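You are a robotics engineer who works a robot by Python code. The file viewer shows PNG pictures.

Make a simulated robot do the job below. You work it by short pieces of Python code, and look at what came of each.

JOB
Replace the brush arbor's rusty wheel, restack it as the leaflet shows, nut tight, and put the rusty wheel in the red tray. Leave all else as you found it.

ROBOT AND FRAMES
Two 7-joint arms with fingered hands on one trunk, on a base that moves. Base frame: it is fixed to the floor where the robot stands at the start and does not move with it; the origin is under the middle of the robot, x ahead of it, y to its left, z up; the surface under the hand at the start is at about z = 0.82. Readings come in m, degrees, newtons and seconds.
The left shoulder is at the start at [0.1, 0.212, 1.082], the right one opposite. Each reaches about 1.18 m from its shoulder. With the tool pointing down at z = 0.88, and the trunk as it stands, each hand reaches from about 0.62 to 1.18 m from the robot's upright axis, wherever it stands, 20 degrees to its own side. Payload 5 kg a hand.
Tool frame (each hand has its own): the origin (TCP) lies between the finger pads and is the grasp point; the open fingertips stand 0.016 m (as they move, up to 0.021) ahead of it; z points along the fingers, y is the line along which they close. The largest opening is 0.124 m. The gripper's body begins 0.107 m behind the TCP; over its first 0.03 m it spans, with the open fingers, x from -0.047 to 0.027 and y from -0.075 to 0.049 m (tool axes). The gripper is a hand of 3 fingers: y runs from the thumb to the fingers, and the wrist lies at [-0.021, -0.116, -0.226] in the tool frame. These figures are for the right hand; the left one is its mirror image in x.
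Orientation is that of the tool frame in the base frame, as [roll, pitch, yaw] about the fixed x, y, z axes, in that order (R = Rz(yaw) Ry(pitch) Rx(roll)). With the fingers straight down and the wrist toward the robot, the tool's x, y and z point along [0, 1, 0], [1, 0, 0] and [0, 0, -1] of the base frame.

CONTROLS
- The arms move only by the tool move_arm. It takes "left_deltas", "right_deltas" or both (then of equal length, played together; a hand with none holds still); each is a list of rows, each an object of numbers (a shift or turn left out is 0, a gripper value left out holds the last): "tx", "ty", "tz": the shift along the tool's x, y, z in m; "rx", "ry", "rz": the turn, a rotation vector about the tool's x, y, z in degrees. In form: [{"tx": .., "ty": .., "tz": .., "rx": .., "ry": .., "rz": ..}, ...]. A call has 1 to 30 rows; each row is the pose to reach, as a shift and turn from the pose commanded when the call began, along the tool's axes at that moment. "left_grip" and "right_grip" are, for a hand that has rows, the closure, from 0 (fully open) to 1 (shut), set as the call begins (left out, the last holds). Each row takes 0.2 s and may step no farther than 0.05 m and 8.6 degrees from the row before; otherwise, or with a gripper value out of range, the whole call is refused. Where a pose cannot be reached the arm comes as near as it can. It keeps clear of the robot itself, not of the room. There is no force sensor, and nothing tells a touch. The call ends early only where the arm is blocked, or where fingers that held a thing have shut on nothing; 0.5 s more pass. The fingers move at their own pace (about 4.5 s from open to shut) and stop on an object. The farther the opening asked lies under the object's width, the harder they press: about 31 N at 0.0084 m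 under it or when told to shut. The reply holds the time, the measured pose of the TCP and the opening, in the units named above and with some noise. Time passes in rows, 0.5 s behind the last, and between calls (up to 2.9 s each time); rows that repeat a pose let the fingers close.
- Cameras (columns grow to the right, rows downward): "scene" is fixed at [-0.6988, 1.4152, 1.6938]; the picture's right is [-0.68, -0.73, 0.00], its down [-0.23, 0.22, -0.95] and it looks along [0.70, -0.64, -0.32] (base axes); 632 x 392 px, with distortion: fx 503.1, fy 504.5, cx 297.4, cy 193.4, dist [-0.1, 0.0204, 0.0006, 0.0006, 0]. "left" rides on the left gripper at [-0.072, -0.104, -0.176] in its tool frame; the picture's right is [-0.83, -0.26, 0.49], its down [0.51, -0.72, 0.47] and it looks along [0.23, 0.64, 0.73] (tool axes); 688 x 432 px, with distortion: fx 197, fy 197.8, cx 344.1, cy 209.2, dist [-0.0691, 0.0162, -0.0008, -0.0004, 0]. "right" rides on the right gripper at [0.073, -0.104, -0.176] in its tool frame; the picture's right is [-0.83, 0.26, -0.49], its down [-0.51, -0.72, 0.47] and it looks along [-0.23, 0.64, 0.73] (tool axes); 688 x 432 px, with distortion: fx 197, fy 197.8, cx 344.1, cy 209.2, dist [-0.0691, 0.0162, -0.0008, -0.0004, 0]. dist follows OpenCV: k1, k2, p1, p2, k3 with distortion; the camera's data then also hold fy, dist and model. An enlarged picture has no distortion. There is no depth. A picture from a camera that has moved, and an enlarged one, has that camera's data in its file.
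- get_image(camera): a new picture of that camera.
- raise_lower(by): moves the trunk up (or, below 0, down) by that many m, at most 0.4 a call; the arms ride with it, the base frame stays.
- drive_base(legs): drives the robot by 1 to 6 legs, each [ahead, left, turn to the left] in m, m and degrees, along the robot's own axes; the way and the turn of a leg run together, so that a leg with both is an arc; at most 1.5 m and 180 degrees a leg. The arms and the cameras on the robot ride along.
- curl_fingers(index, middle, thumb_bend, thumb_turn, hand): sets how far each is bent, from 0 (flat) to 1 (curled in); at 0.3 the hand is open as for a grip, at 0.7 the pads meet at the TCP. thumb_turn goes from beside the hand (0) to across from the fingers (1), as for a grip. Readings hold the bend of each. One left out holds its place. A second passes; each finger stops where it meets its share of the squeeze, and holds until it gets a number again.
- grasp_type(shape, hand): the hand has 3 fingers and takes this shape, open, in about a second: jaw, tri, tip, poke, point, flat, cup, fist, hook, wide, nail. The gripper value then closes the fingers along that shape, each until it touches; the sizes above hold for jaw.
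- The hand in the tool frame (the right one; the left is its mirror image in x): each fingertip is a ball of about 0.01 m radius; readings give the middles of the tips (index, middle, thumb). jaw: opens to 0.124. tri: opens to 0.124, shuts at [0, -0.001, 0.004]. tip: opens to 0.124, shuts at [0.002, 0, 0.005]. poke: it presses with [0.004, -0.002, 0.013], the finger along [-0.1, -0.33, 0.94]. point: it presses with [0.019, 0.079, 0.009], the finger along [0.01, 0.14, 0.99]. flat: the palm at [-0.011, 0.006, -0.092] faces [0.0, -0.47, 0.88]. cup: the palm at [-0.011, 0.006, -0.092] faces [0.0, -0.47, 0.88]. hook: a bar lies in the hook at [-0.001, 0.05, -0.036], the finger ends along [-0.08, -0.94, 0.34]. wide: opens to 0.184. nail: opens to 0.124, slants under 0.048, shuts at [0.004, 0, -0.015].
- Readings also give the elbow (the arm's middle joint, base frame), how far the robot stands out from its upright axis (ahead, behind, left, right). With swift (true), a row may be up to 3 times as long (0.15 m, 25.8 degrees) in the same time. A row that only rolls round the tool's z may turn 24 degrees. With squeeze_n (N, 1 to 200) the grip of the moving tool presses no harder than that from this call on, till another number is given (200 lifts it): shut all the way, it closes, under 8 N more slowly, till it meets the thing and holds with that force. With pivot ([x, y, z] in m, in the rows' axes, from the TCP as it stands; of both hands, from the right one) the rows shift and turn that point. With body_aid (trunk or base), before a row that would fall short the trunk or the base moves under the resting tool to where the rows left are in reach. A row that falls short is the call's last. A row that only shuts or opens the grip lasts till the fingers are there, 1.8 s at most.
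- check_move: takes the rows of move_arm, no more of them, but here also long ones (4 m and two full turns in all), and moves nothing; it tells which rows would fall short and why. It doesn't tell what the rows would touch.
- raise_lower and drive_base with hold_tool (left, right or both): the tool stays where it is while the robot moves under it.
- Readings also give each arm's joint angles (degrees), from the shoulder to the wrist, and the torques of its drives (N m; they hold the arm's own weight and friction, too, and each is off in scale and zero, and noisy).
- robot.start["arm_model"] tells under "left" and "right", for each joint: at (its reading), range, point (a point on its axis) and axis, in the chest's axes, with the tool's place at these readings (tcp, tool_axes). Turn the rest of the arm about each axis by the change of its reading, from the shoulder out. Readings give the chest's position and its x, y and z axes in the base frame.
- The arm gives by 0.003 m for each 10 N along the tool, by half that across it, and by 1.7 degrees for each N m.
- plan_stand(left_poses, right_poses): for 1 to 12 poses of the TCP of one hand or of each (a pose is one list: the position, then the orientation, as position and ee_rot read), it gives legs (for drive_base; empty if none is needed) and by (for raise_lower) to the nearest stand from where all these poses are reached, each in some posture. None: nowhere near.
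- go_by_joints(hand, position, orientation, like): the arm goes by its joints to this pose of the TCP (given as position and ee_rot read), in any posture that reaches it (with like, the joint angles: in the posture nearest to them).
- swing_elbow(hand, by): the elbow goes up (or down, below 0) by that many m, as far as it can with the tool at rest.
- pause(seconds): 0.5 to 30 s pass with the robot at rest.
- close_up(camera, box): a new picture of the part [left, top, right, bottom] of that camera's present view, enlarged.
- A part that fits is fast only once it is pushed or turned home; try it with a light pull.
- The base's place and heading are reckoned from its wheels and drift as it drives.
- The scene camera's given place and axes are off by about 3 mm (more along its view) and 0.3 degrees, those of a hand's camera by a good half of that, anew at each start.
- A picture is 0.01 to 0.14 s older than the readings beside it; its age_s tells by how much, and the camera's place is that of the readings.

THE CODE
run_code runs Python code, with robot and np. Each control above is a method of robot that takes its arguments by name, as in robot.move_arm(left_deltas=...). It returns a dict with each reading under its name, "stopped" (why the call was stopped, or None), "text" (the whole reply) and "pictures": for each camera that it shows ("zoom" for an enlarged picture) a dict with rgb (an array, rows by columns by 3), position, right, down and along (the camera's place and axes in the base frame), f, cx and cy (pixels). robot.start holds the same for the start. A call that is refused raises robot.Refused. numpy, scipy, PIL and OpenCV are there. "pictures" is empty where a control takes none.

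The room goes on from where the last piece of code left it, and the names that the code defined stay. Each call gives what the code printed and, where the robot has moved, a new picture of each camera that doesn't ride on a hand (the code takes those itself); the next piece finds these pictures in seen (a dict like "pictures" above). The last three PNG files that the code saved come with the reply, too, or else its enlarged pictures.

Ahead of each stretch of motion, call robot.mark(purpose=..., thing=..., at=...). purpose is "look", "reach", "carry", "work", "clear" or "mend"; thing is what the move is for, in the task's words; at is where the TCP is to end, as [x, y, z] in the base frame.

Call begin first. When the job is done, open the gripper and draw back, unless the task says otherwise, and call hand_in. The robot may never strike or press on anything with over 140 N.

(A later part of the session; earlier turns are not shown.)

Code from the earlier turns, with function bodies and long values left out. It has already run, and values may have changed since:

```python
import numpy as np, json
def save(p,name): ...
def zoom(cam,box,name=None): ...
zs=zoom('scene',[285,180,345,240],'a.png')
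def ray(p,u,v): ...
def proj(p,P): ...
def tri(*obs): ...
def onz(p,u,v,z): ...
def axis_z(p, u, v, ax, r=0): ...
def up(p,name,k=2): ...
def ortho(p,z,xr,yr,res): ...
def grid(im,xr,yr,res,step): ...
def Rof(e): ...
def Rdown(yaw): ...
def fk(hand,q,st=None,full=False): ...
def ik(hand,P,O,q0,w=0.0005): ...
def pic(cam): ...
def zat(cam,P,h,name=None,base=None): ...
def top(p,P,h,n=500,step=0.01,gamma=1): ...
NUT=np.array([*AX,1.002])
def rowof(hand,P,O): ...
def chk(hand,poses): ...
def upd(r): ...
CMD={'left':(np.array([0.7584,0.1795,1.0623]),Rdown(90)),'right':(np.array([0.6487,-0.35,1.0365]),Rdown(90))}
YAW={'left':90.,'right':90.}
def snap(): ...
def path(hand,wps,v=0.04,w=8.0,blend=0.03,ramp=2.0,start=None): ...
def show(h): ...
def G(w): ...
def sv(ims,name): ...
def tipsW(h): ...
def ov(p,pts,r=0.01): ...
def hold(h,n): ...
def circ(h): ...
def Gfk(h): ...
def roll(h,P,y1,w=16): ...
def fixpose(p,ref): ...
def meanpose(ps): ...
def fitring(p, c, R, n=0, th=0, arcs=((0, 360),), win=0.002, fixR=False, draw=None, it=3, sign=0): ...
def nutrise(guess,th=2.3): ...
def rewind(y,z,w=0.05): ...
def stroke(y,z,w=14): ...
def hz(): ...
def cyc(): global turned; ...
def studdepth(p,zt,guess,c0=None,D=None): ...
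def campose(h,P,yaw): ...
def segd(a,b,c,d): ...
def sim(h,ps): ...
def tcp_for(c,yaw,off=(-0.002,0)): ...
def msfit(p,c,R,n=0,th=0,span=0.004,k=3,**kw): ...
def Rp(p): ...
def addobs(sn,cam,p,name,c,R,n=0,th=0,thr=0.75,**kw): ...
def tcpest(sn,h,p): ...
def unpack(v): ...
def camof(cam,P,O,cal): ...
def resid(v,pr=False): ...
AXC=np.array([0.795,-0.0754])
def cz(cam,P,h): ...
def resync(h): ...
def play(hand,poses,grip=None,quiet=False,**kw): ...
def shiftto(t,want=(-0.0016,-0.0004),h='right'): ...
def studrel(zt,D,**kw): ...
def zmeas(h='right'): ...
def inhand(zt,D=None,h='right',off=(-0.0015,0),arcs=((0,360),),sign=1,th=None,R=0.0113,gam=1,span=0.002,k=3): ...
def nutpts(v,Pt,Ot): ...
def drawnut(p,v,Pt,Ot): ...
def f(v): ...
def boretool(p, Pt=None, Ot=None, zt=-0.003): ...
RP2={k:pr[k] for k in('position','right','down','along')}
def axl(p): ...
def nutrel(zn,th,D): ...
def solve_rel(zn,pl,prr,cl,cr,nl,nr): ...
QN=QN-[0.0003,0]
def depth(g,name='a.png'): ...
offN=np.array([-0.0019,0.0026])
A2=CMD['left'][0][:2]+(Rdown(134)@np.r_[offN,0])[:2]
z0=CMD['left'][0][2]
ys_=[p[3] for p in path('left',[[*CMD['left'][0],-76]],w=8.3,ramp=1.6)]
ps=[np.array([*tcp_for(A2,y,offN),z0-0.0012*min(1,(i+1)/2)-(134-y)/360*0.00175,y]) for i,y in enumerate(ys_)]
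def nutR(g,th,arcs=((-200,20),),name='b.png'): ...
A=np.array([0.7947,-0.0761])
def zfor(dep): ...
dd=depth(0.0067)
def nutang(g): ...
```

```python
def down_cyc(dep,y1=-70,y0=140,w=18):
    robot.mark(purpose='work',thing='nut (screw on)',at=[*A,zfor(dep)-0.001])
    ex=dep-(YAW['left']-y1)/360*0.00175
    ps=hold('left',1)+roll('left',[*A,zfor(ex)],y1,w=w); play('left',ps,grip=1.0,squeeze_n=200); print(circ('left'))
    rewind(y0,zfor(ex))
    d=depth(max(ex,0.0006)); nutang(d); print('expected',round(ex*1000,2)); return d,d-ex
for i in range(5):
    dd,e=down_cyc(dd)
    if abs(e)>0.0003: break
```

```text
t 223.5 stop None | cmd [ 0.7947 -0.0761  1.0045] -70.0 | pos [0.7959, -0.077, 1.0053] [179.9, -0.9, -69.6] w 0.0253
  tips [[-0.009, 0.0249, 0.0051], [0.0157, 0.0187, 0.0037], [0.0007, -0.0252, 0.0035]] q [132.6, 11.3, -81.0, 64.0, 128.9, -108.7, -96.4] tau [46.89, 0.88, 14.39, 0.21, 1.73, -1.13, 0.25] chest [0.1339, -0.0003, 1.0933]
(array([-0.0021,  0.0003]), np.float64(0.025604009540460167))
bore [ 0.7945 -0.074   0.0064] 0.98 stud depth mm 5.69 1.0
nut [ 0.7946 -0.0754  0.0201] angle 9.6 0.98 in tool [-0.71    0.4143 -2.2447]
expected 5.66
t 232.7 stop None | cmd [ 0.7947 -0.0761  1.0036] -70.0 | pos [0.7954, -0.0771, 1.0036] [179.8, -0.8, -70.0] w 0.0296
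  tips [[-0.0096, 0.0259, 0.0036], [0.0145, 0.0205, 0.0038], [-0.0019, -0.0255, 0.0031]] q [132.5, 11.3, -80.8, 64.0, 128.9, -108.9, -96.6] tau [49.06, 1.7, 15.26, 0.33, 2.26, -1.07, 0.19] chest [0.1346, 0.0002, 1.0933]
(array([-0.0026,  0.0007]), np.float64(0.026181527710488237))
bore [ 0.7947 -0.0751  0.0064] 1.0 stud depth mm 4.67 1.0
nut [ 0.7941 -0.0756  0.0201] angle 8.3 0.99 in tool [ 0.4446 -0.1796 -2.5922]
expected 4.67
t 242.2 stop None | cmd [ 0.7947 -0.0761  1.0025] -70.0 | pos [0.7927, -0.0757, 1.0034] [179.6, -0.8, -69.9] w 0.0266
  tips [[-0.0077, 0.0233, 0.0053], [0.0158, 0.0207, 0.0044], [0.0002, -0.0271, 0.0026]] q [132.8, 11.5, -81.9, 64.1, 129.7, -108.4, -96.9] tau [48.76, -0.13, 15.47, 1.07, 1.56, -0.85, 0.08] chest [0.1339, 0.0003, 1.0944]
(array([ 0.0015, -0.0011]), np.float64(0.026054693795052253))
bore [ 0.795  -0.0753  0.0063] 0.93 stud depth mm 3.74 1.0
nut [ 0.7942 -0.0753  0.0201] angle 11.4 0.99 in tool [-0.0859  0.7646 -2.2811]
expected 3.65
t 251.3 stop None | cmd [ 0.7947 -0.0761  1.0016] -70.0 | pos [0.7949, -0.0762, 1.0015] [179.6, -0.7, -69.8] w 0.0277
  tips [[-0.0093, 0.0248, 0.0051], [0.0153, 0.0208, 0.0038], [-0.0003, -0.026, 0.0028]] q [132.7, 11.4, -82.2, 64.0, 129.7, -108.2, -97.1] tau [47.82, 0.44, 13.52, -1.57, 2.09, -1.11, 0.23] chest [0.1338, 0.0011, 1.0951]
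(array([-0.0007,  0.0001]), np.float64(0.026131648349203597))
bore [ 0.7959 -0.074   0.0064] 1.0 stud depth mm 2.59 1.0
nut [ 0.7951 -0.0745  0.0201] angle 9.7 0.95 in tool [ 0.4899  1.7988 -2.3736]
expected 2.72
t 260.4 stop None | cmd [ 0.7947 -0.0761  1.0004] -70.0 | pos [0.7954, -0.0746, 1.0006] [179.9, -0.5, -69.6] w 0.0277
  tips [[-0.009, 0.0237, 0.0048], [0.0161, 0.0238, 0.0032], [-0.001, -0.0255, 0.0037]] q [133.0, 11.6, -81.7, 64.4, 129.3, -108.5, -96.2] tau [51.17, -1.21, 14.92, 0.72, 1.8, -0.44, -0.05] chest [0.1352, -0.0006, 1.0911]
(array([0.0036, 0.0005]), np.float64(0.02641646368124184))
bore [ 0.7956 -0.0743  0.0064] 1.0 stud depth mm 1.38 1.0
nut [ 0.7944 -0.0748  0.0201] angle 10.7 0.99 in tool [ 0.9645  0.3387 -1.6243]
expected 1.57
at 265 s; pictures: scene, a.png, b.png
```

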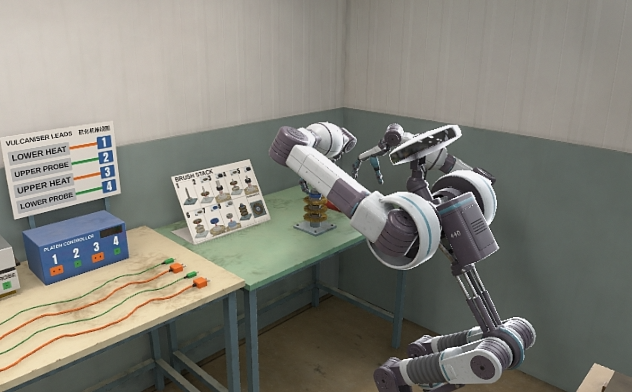

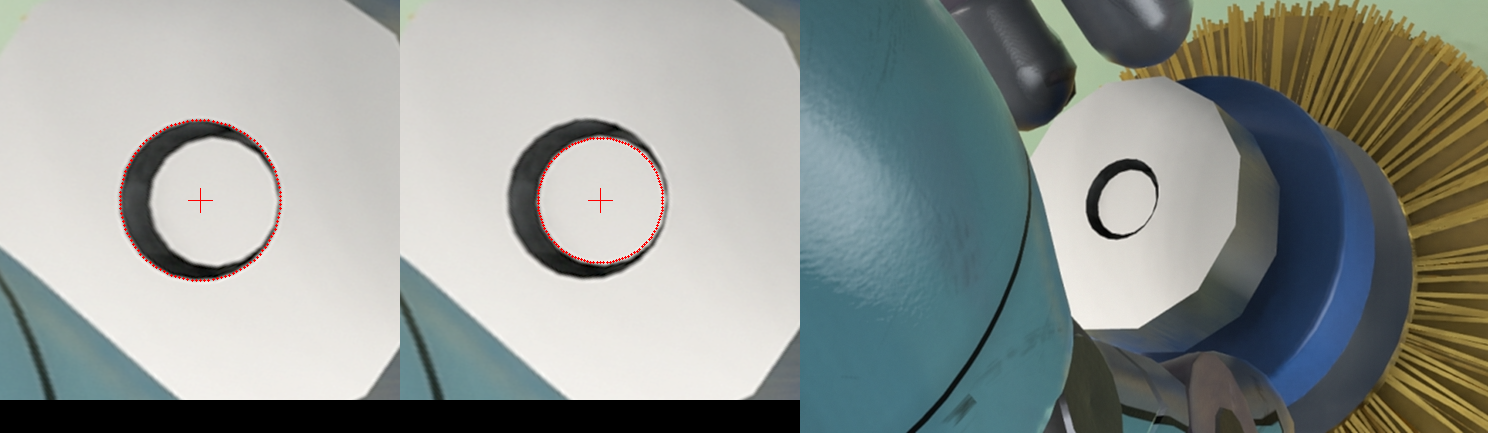

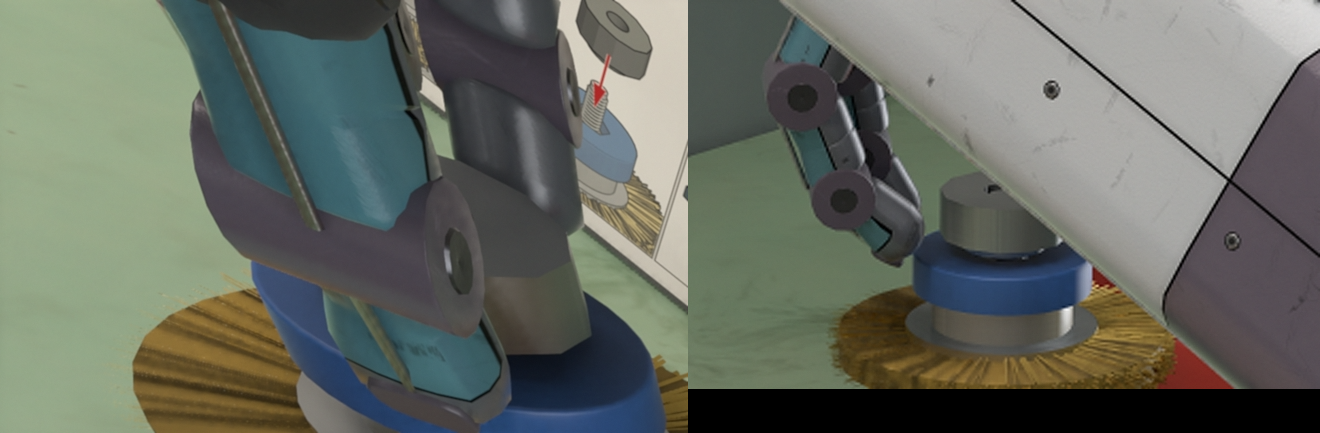

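```python
def nutangR(g,D=None):
    p=fixpose(cz('right',[*AXC,1.0],0.035),RP2); p['rgb']=(255*(p['rgb']/255.)**0.7).astype(np.uint8)
    b,i=msfit(p,[0.7955,-0.0753,1.0017+g],0.0063,span=0.0015,win=0.001,sign=1)
    best=None
    for a in range(0,30,5):
        n_,j=fitring(p,[*b[:2],1.0017+g],0.02,12,a,win=0.0009,fixR=True)
        if best is None or j>best[1]: best=(n_,j)
    n_,j=fitring(p,[*best[0][:2],1.0017+g],0.02,12,best[0][3],win=0.0005,fixR=True,draw=D)
    print('right cam: bore',b[:2],i,'nut',n_[:2],'angle',round(n_[3]%30,1),j); return n_[3]%30
robot.mark(purpose='work',thing='nut (tighten)',at=[*A,0.9997])
ps=hold('left',1)+roll('left',[*A,0.9998],-44,w=16); play('left',ps,grip=1.0); print(circ('left'))
D=[]; a1=nutangR(0.0006,D)
play('left',[np.array([*A,0.9997,y]) for y in (-48,-52,-56,-60,-64)]); print(circ('left'))
a2=nutangR(0.0006,D); sv(D+[cz('right',NUT,0.04)],'a.png')
```

```text
t 269.2 stop None | cmd [ 0.7947 -0.0761  0.9998] -44.0 | pos [0.7946, -0.0786, 1.0003] [179.1, -0.4, -43.6] w 0.026
  tips [[-0.0082, 0.024, 0.0045], [0.0158, 0.0177, 0.0043], [-0.004, -0.0275, 0.0028]] q [130.0, 18.0, -77.6, 72.8, 126.2, -93.6, -72.9] tau [51.67, -0.17, 16.03, 1.55, 2.39, -0.64, 0.24] chest [0.1359, -0.0005, 1.094]
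(array([-0.002 , -0.0014]), np.float64(0.026153759164746403))
right cam: bore [ 0.7976 -0.0746] 0.8 nut [ 0.7973 -0.0748] angle 21.1 0.94
t 270.6 stop None | cmd [ 0.7947 -0.0761  0.9997] -64.0 | pos [0.7953, -0.0787, 1.0006] [179.3, -0.6, -62.7] w 0.0262
  tips [[-0.0071, 0.0254, 0.0052], [0.0167, 0.0169, 0.002], [-0.0038, -0.026, 0.0031]] q [130.3, 12.7, -77.5, 65.9, 127.0, -106.0, -89.2] tau [50.5, 2.67, 14.75, 1.78, 1.82, -2.78, -0.01] chest [0.1348, -0.0005, 1.0944]
(array([-0.0028, -0.0001]), np.float64(0.025889461393463518))
right cam: bore [ 0.7951 -0.0729] 0.81 nut [ 0.7953 -0.0728] angle 10.5 1.0
at 271 s; pictures: scene, a.png
```

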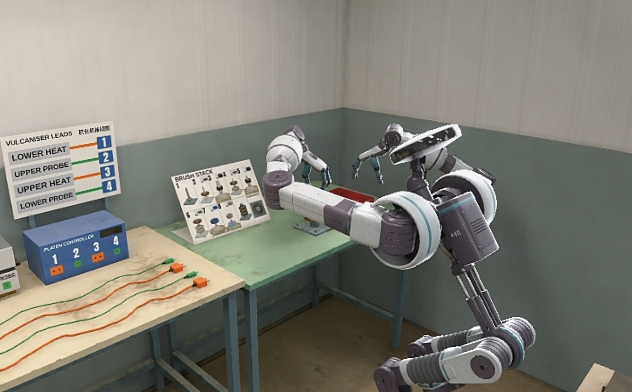

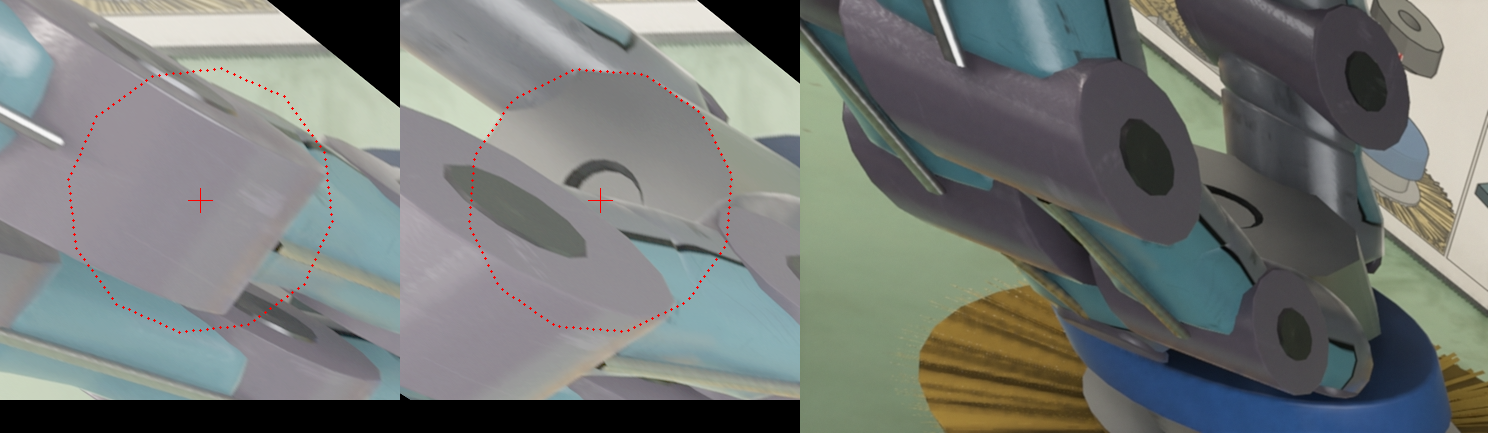

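```python
p=fixpose(cz('right',[*AXC,0.997],0.028),RP2)
sv([top(p,[0.7955,-0.0755,1.0023],0.028,700,gamma=0.7),top(p,[0.7955,-0.0755,0.9883],0.028,700,gamma=0.7)],'a.png')
up(p,'b.png')
for a in range(0,30,6): print(fitring(p,[0.7955,-0.0755,1.0023],0.02,12,a,win=0.001,fixR=True,arcs=((-110,-20),(50,80))))
```

```text
(array([ 0.7975, -0.0755,  0.02  , -3.3713]), np.float64(0.63))
(array([ 0.7972, -0.0757,  0.02  , -4.2878]), np.float64(0.57))
(array([ 0.7954, -0.0759,  0.02  , 10.6909]), np.float64(0.57))
(array([ 0.7973, -0.0756,  0.02  , 19.848 ]), np.float64(0.58))
(array([ 0.7973, -0.0753,  0.02  , 26.4391]), np.float64(0.63))
at 271 s; pictures: a.png, b.png
```

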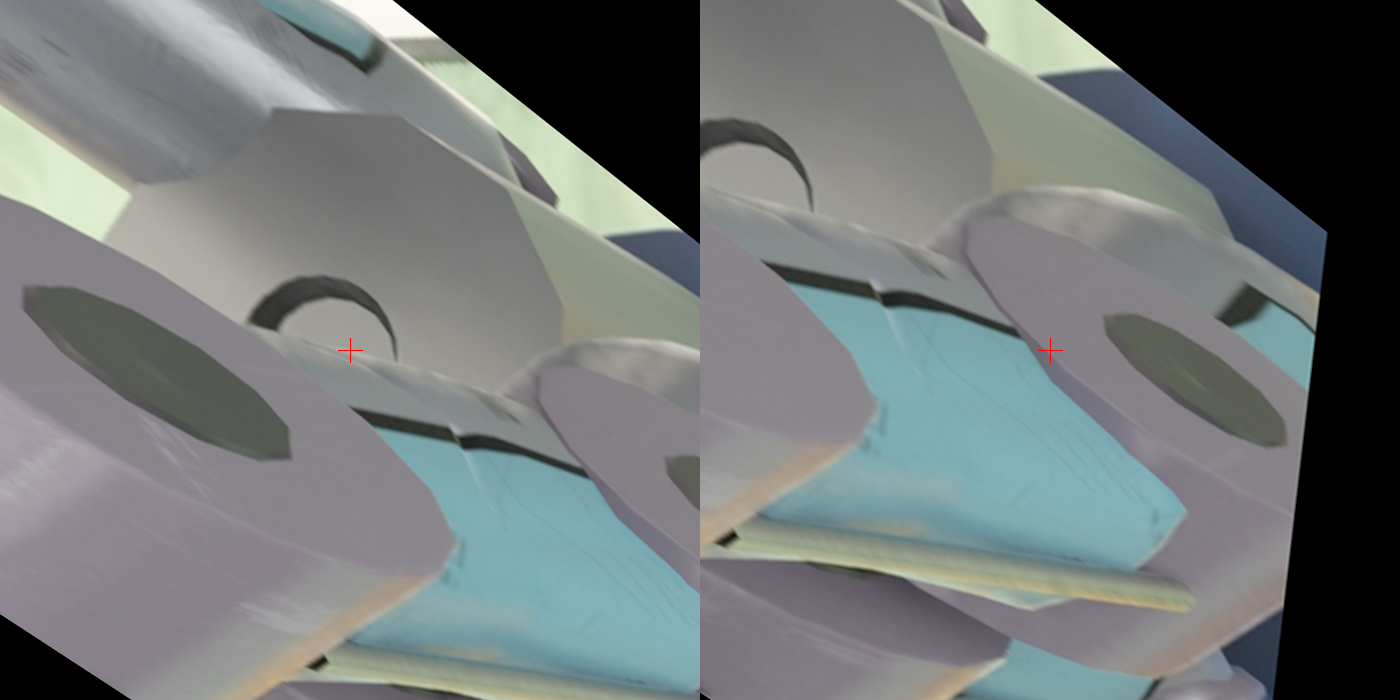

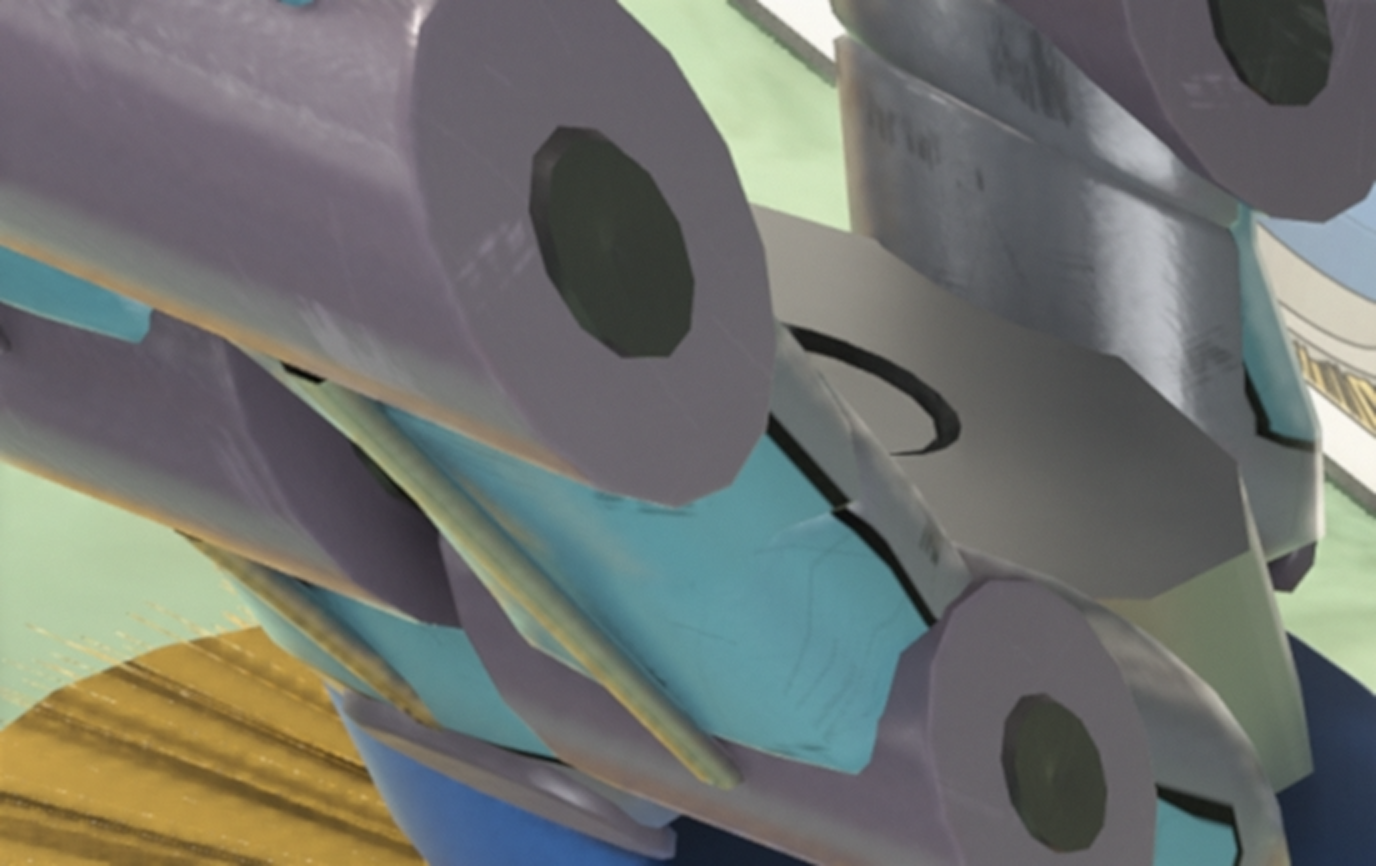

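```python
print(fitring(p,[0.7951,-0.0731,1.0023],0.02,12,11,win=0.0008,fixR=True,arcs=((-85,10),(50,62))))
play('left',[np.array([*A,0.9997,y]) for y in (-68,-72,-75)])
p=fixpose(cz('right',[*AXC,0.997],0.028),RP2); D=[]
print(msfit(p,[0.7951,-0.0731,1.0023],0.02,12,8,span=0.001,win=0.001,arcs=((-85,10),(50,62)),draw=D))
sv([top(p,[0.7955,-0.0755,1.0023],0.028,700,gamma=0.7)]+D,'a.png')
```

```text
(array([ 0.7954, -0.0729,  0.02  , 10.8559]), np.float64(1.0))
t 271.6 stop None | cmd [ 0.7947 -0.0761  0.9997] -75.0 | pos [0.795, -0.0782, 1.0009] [179.1, -0.9, -73.6] w 0.0254
  tips [[-0.008, 0.0249, 0.0047], [0.0164, 0.0177, 0.004], [-0.0038, -0.026, 0.0031]] q [133.6, 10.4, -83.4, 62.8, 130.7, -109.9, -100.7] tau [50.01, 3.2, 13.98, 0.61, 1.27, -2.33, 0.04] chest [0.1356, -0.001, 1.0929]
(array([ 0.7953, -0.0738,  0.02  , 10.5221]), np.float64(0.93))
at 272 s; pictures: scene, a.png
```

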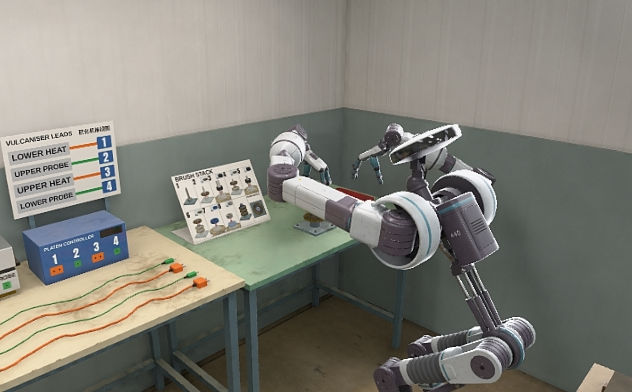

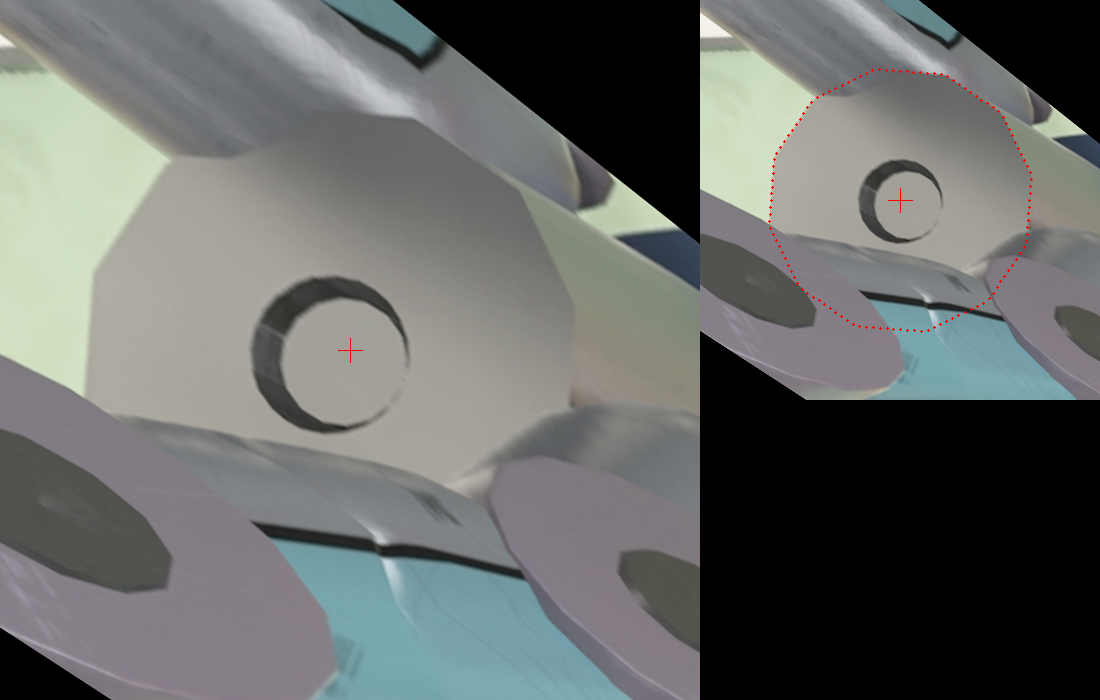

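```python
LE=[0.78,0.2,1.07,45]
robot.mark(purpose='clear',thing='nut',at=LE[:3])
play('left',hold('left',1)+[np.array([*A,z,-75]) for z in (1.004,1.014)],grip=G(0.06),quiet=True)
play('left',path('left',[[*A,1.075,-60],LE],blend=0.035,v=0.03,w=8.2),grip=0.0)
D=[]
pr_=cz('right',NUT,0.035); studdepth(pr_,1.0023,0.0006,[0.7953,-0.0745],D)
pl_=cz('left',NUT,0.035); studdepth(pl_,1.0023,0.0006,[0.795,-0.0755],D)
print(msfit(pl_,[*AXC,1.0023],0.02,12,10.5,span=0.002))
sv([cz('left',[*AXC,0.92],0.11),cz('right',[*AXC,0.92],0.1)],'a.png')
sv([pic('left'),pic('right')],'b.png')
sv([zoom('scene',[285,180,345,240]),zs],'c.png')
```

```text
t 277.4 stop None | cmd [0.78 0.2  1.07] 45.0 | pos [0.7785, 0.2003, 1.0685] [179.7, 0.1, 45.2] w 0.1175
  tips [[-0.0087, 0.0703, 0.0044], [0.0152, 0.0724, 0.0062], [-0.0002, -0.0728, 0.0021]] q [150.2, 58.8, -93.8, 107.0, 103.8, -65.0, 5.1] tau [33.75, -8.05, 17.68, -6.24, -0.12, 1.23, 0.11] chest [0.1346, 0.0002, 1.093]
bore [ 0.7949 -0.0763  0.0063] 1.0 stud depth mm 0.61 1.0
bore [ 0.7968 -0.0772  0.0063] 1.0 stud depth mm 0.65 1.0
(array([ 0.7968, -0.0773,  0.0201, 10.8711]), np.float64(1.0))
at 286 s; pictures: scene, a.png, b.png, c.png
```

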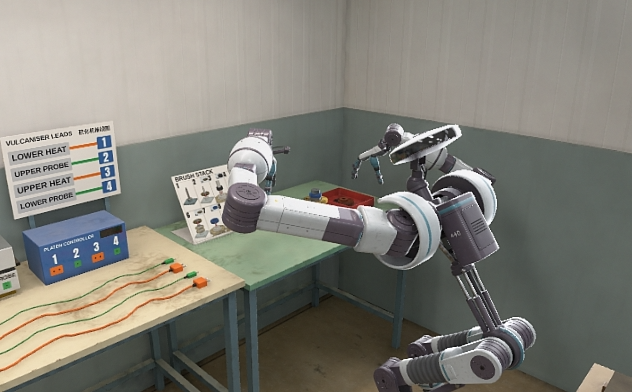

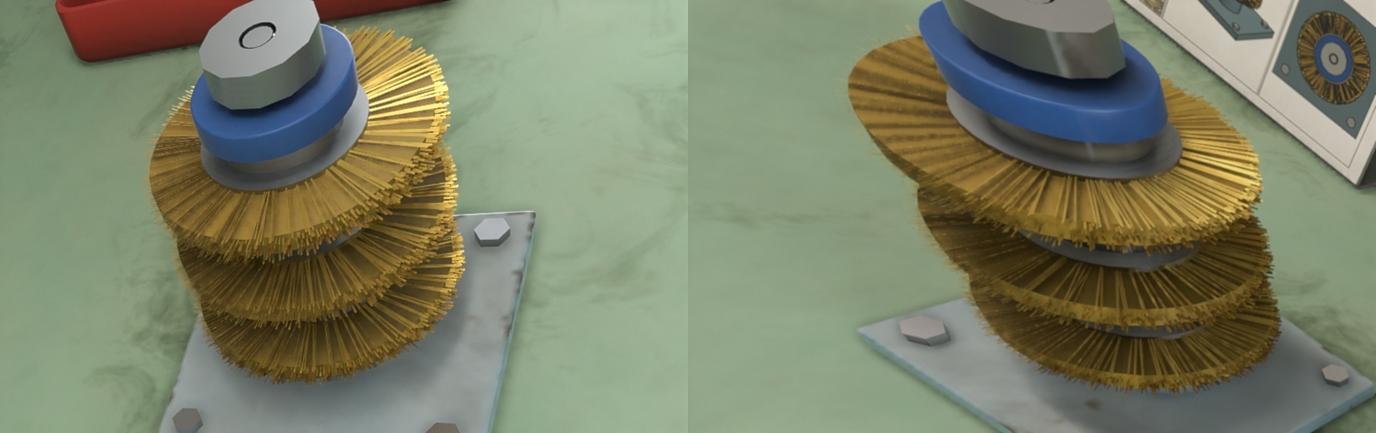

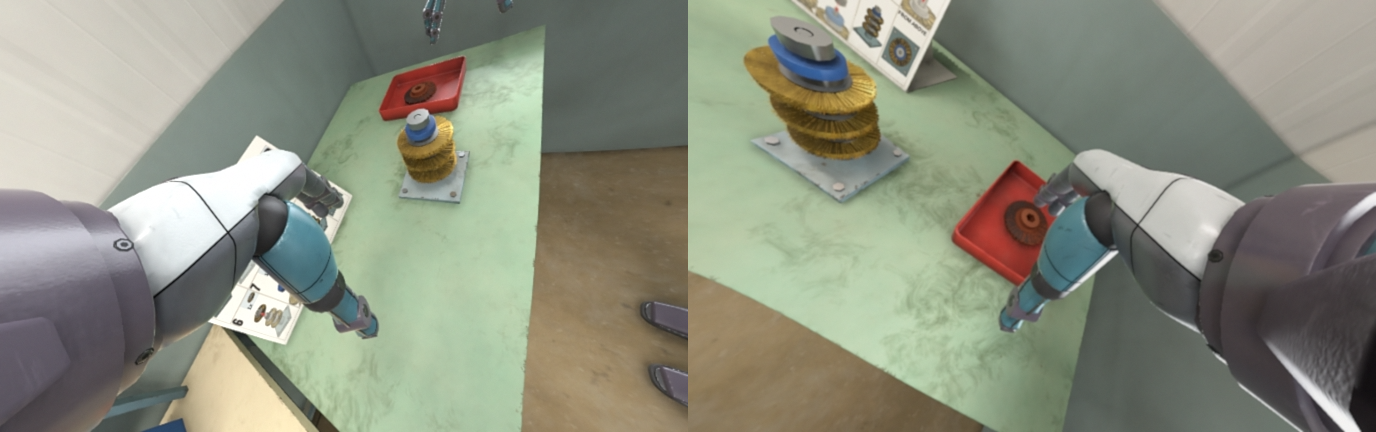

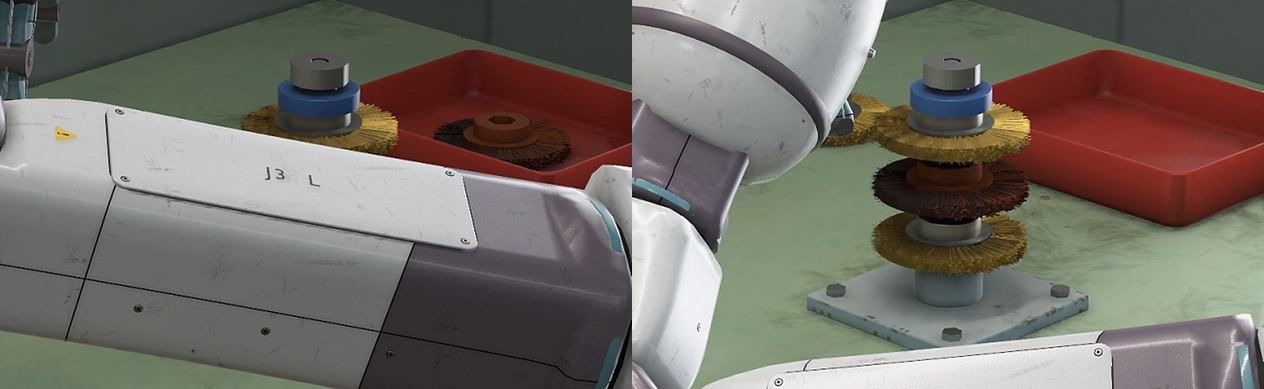

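Request:
hand_in()

```text
Handed in.
```

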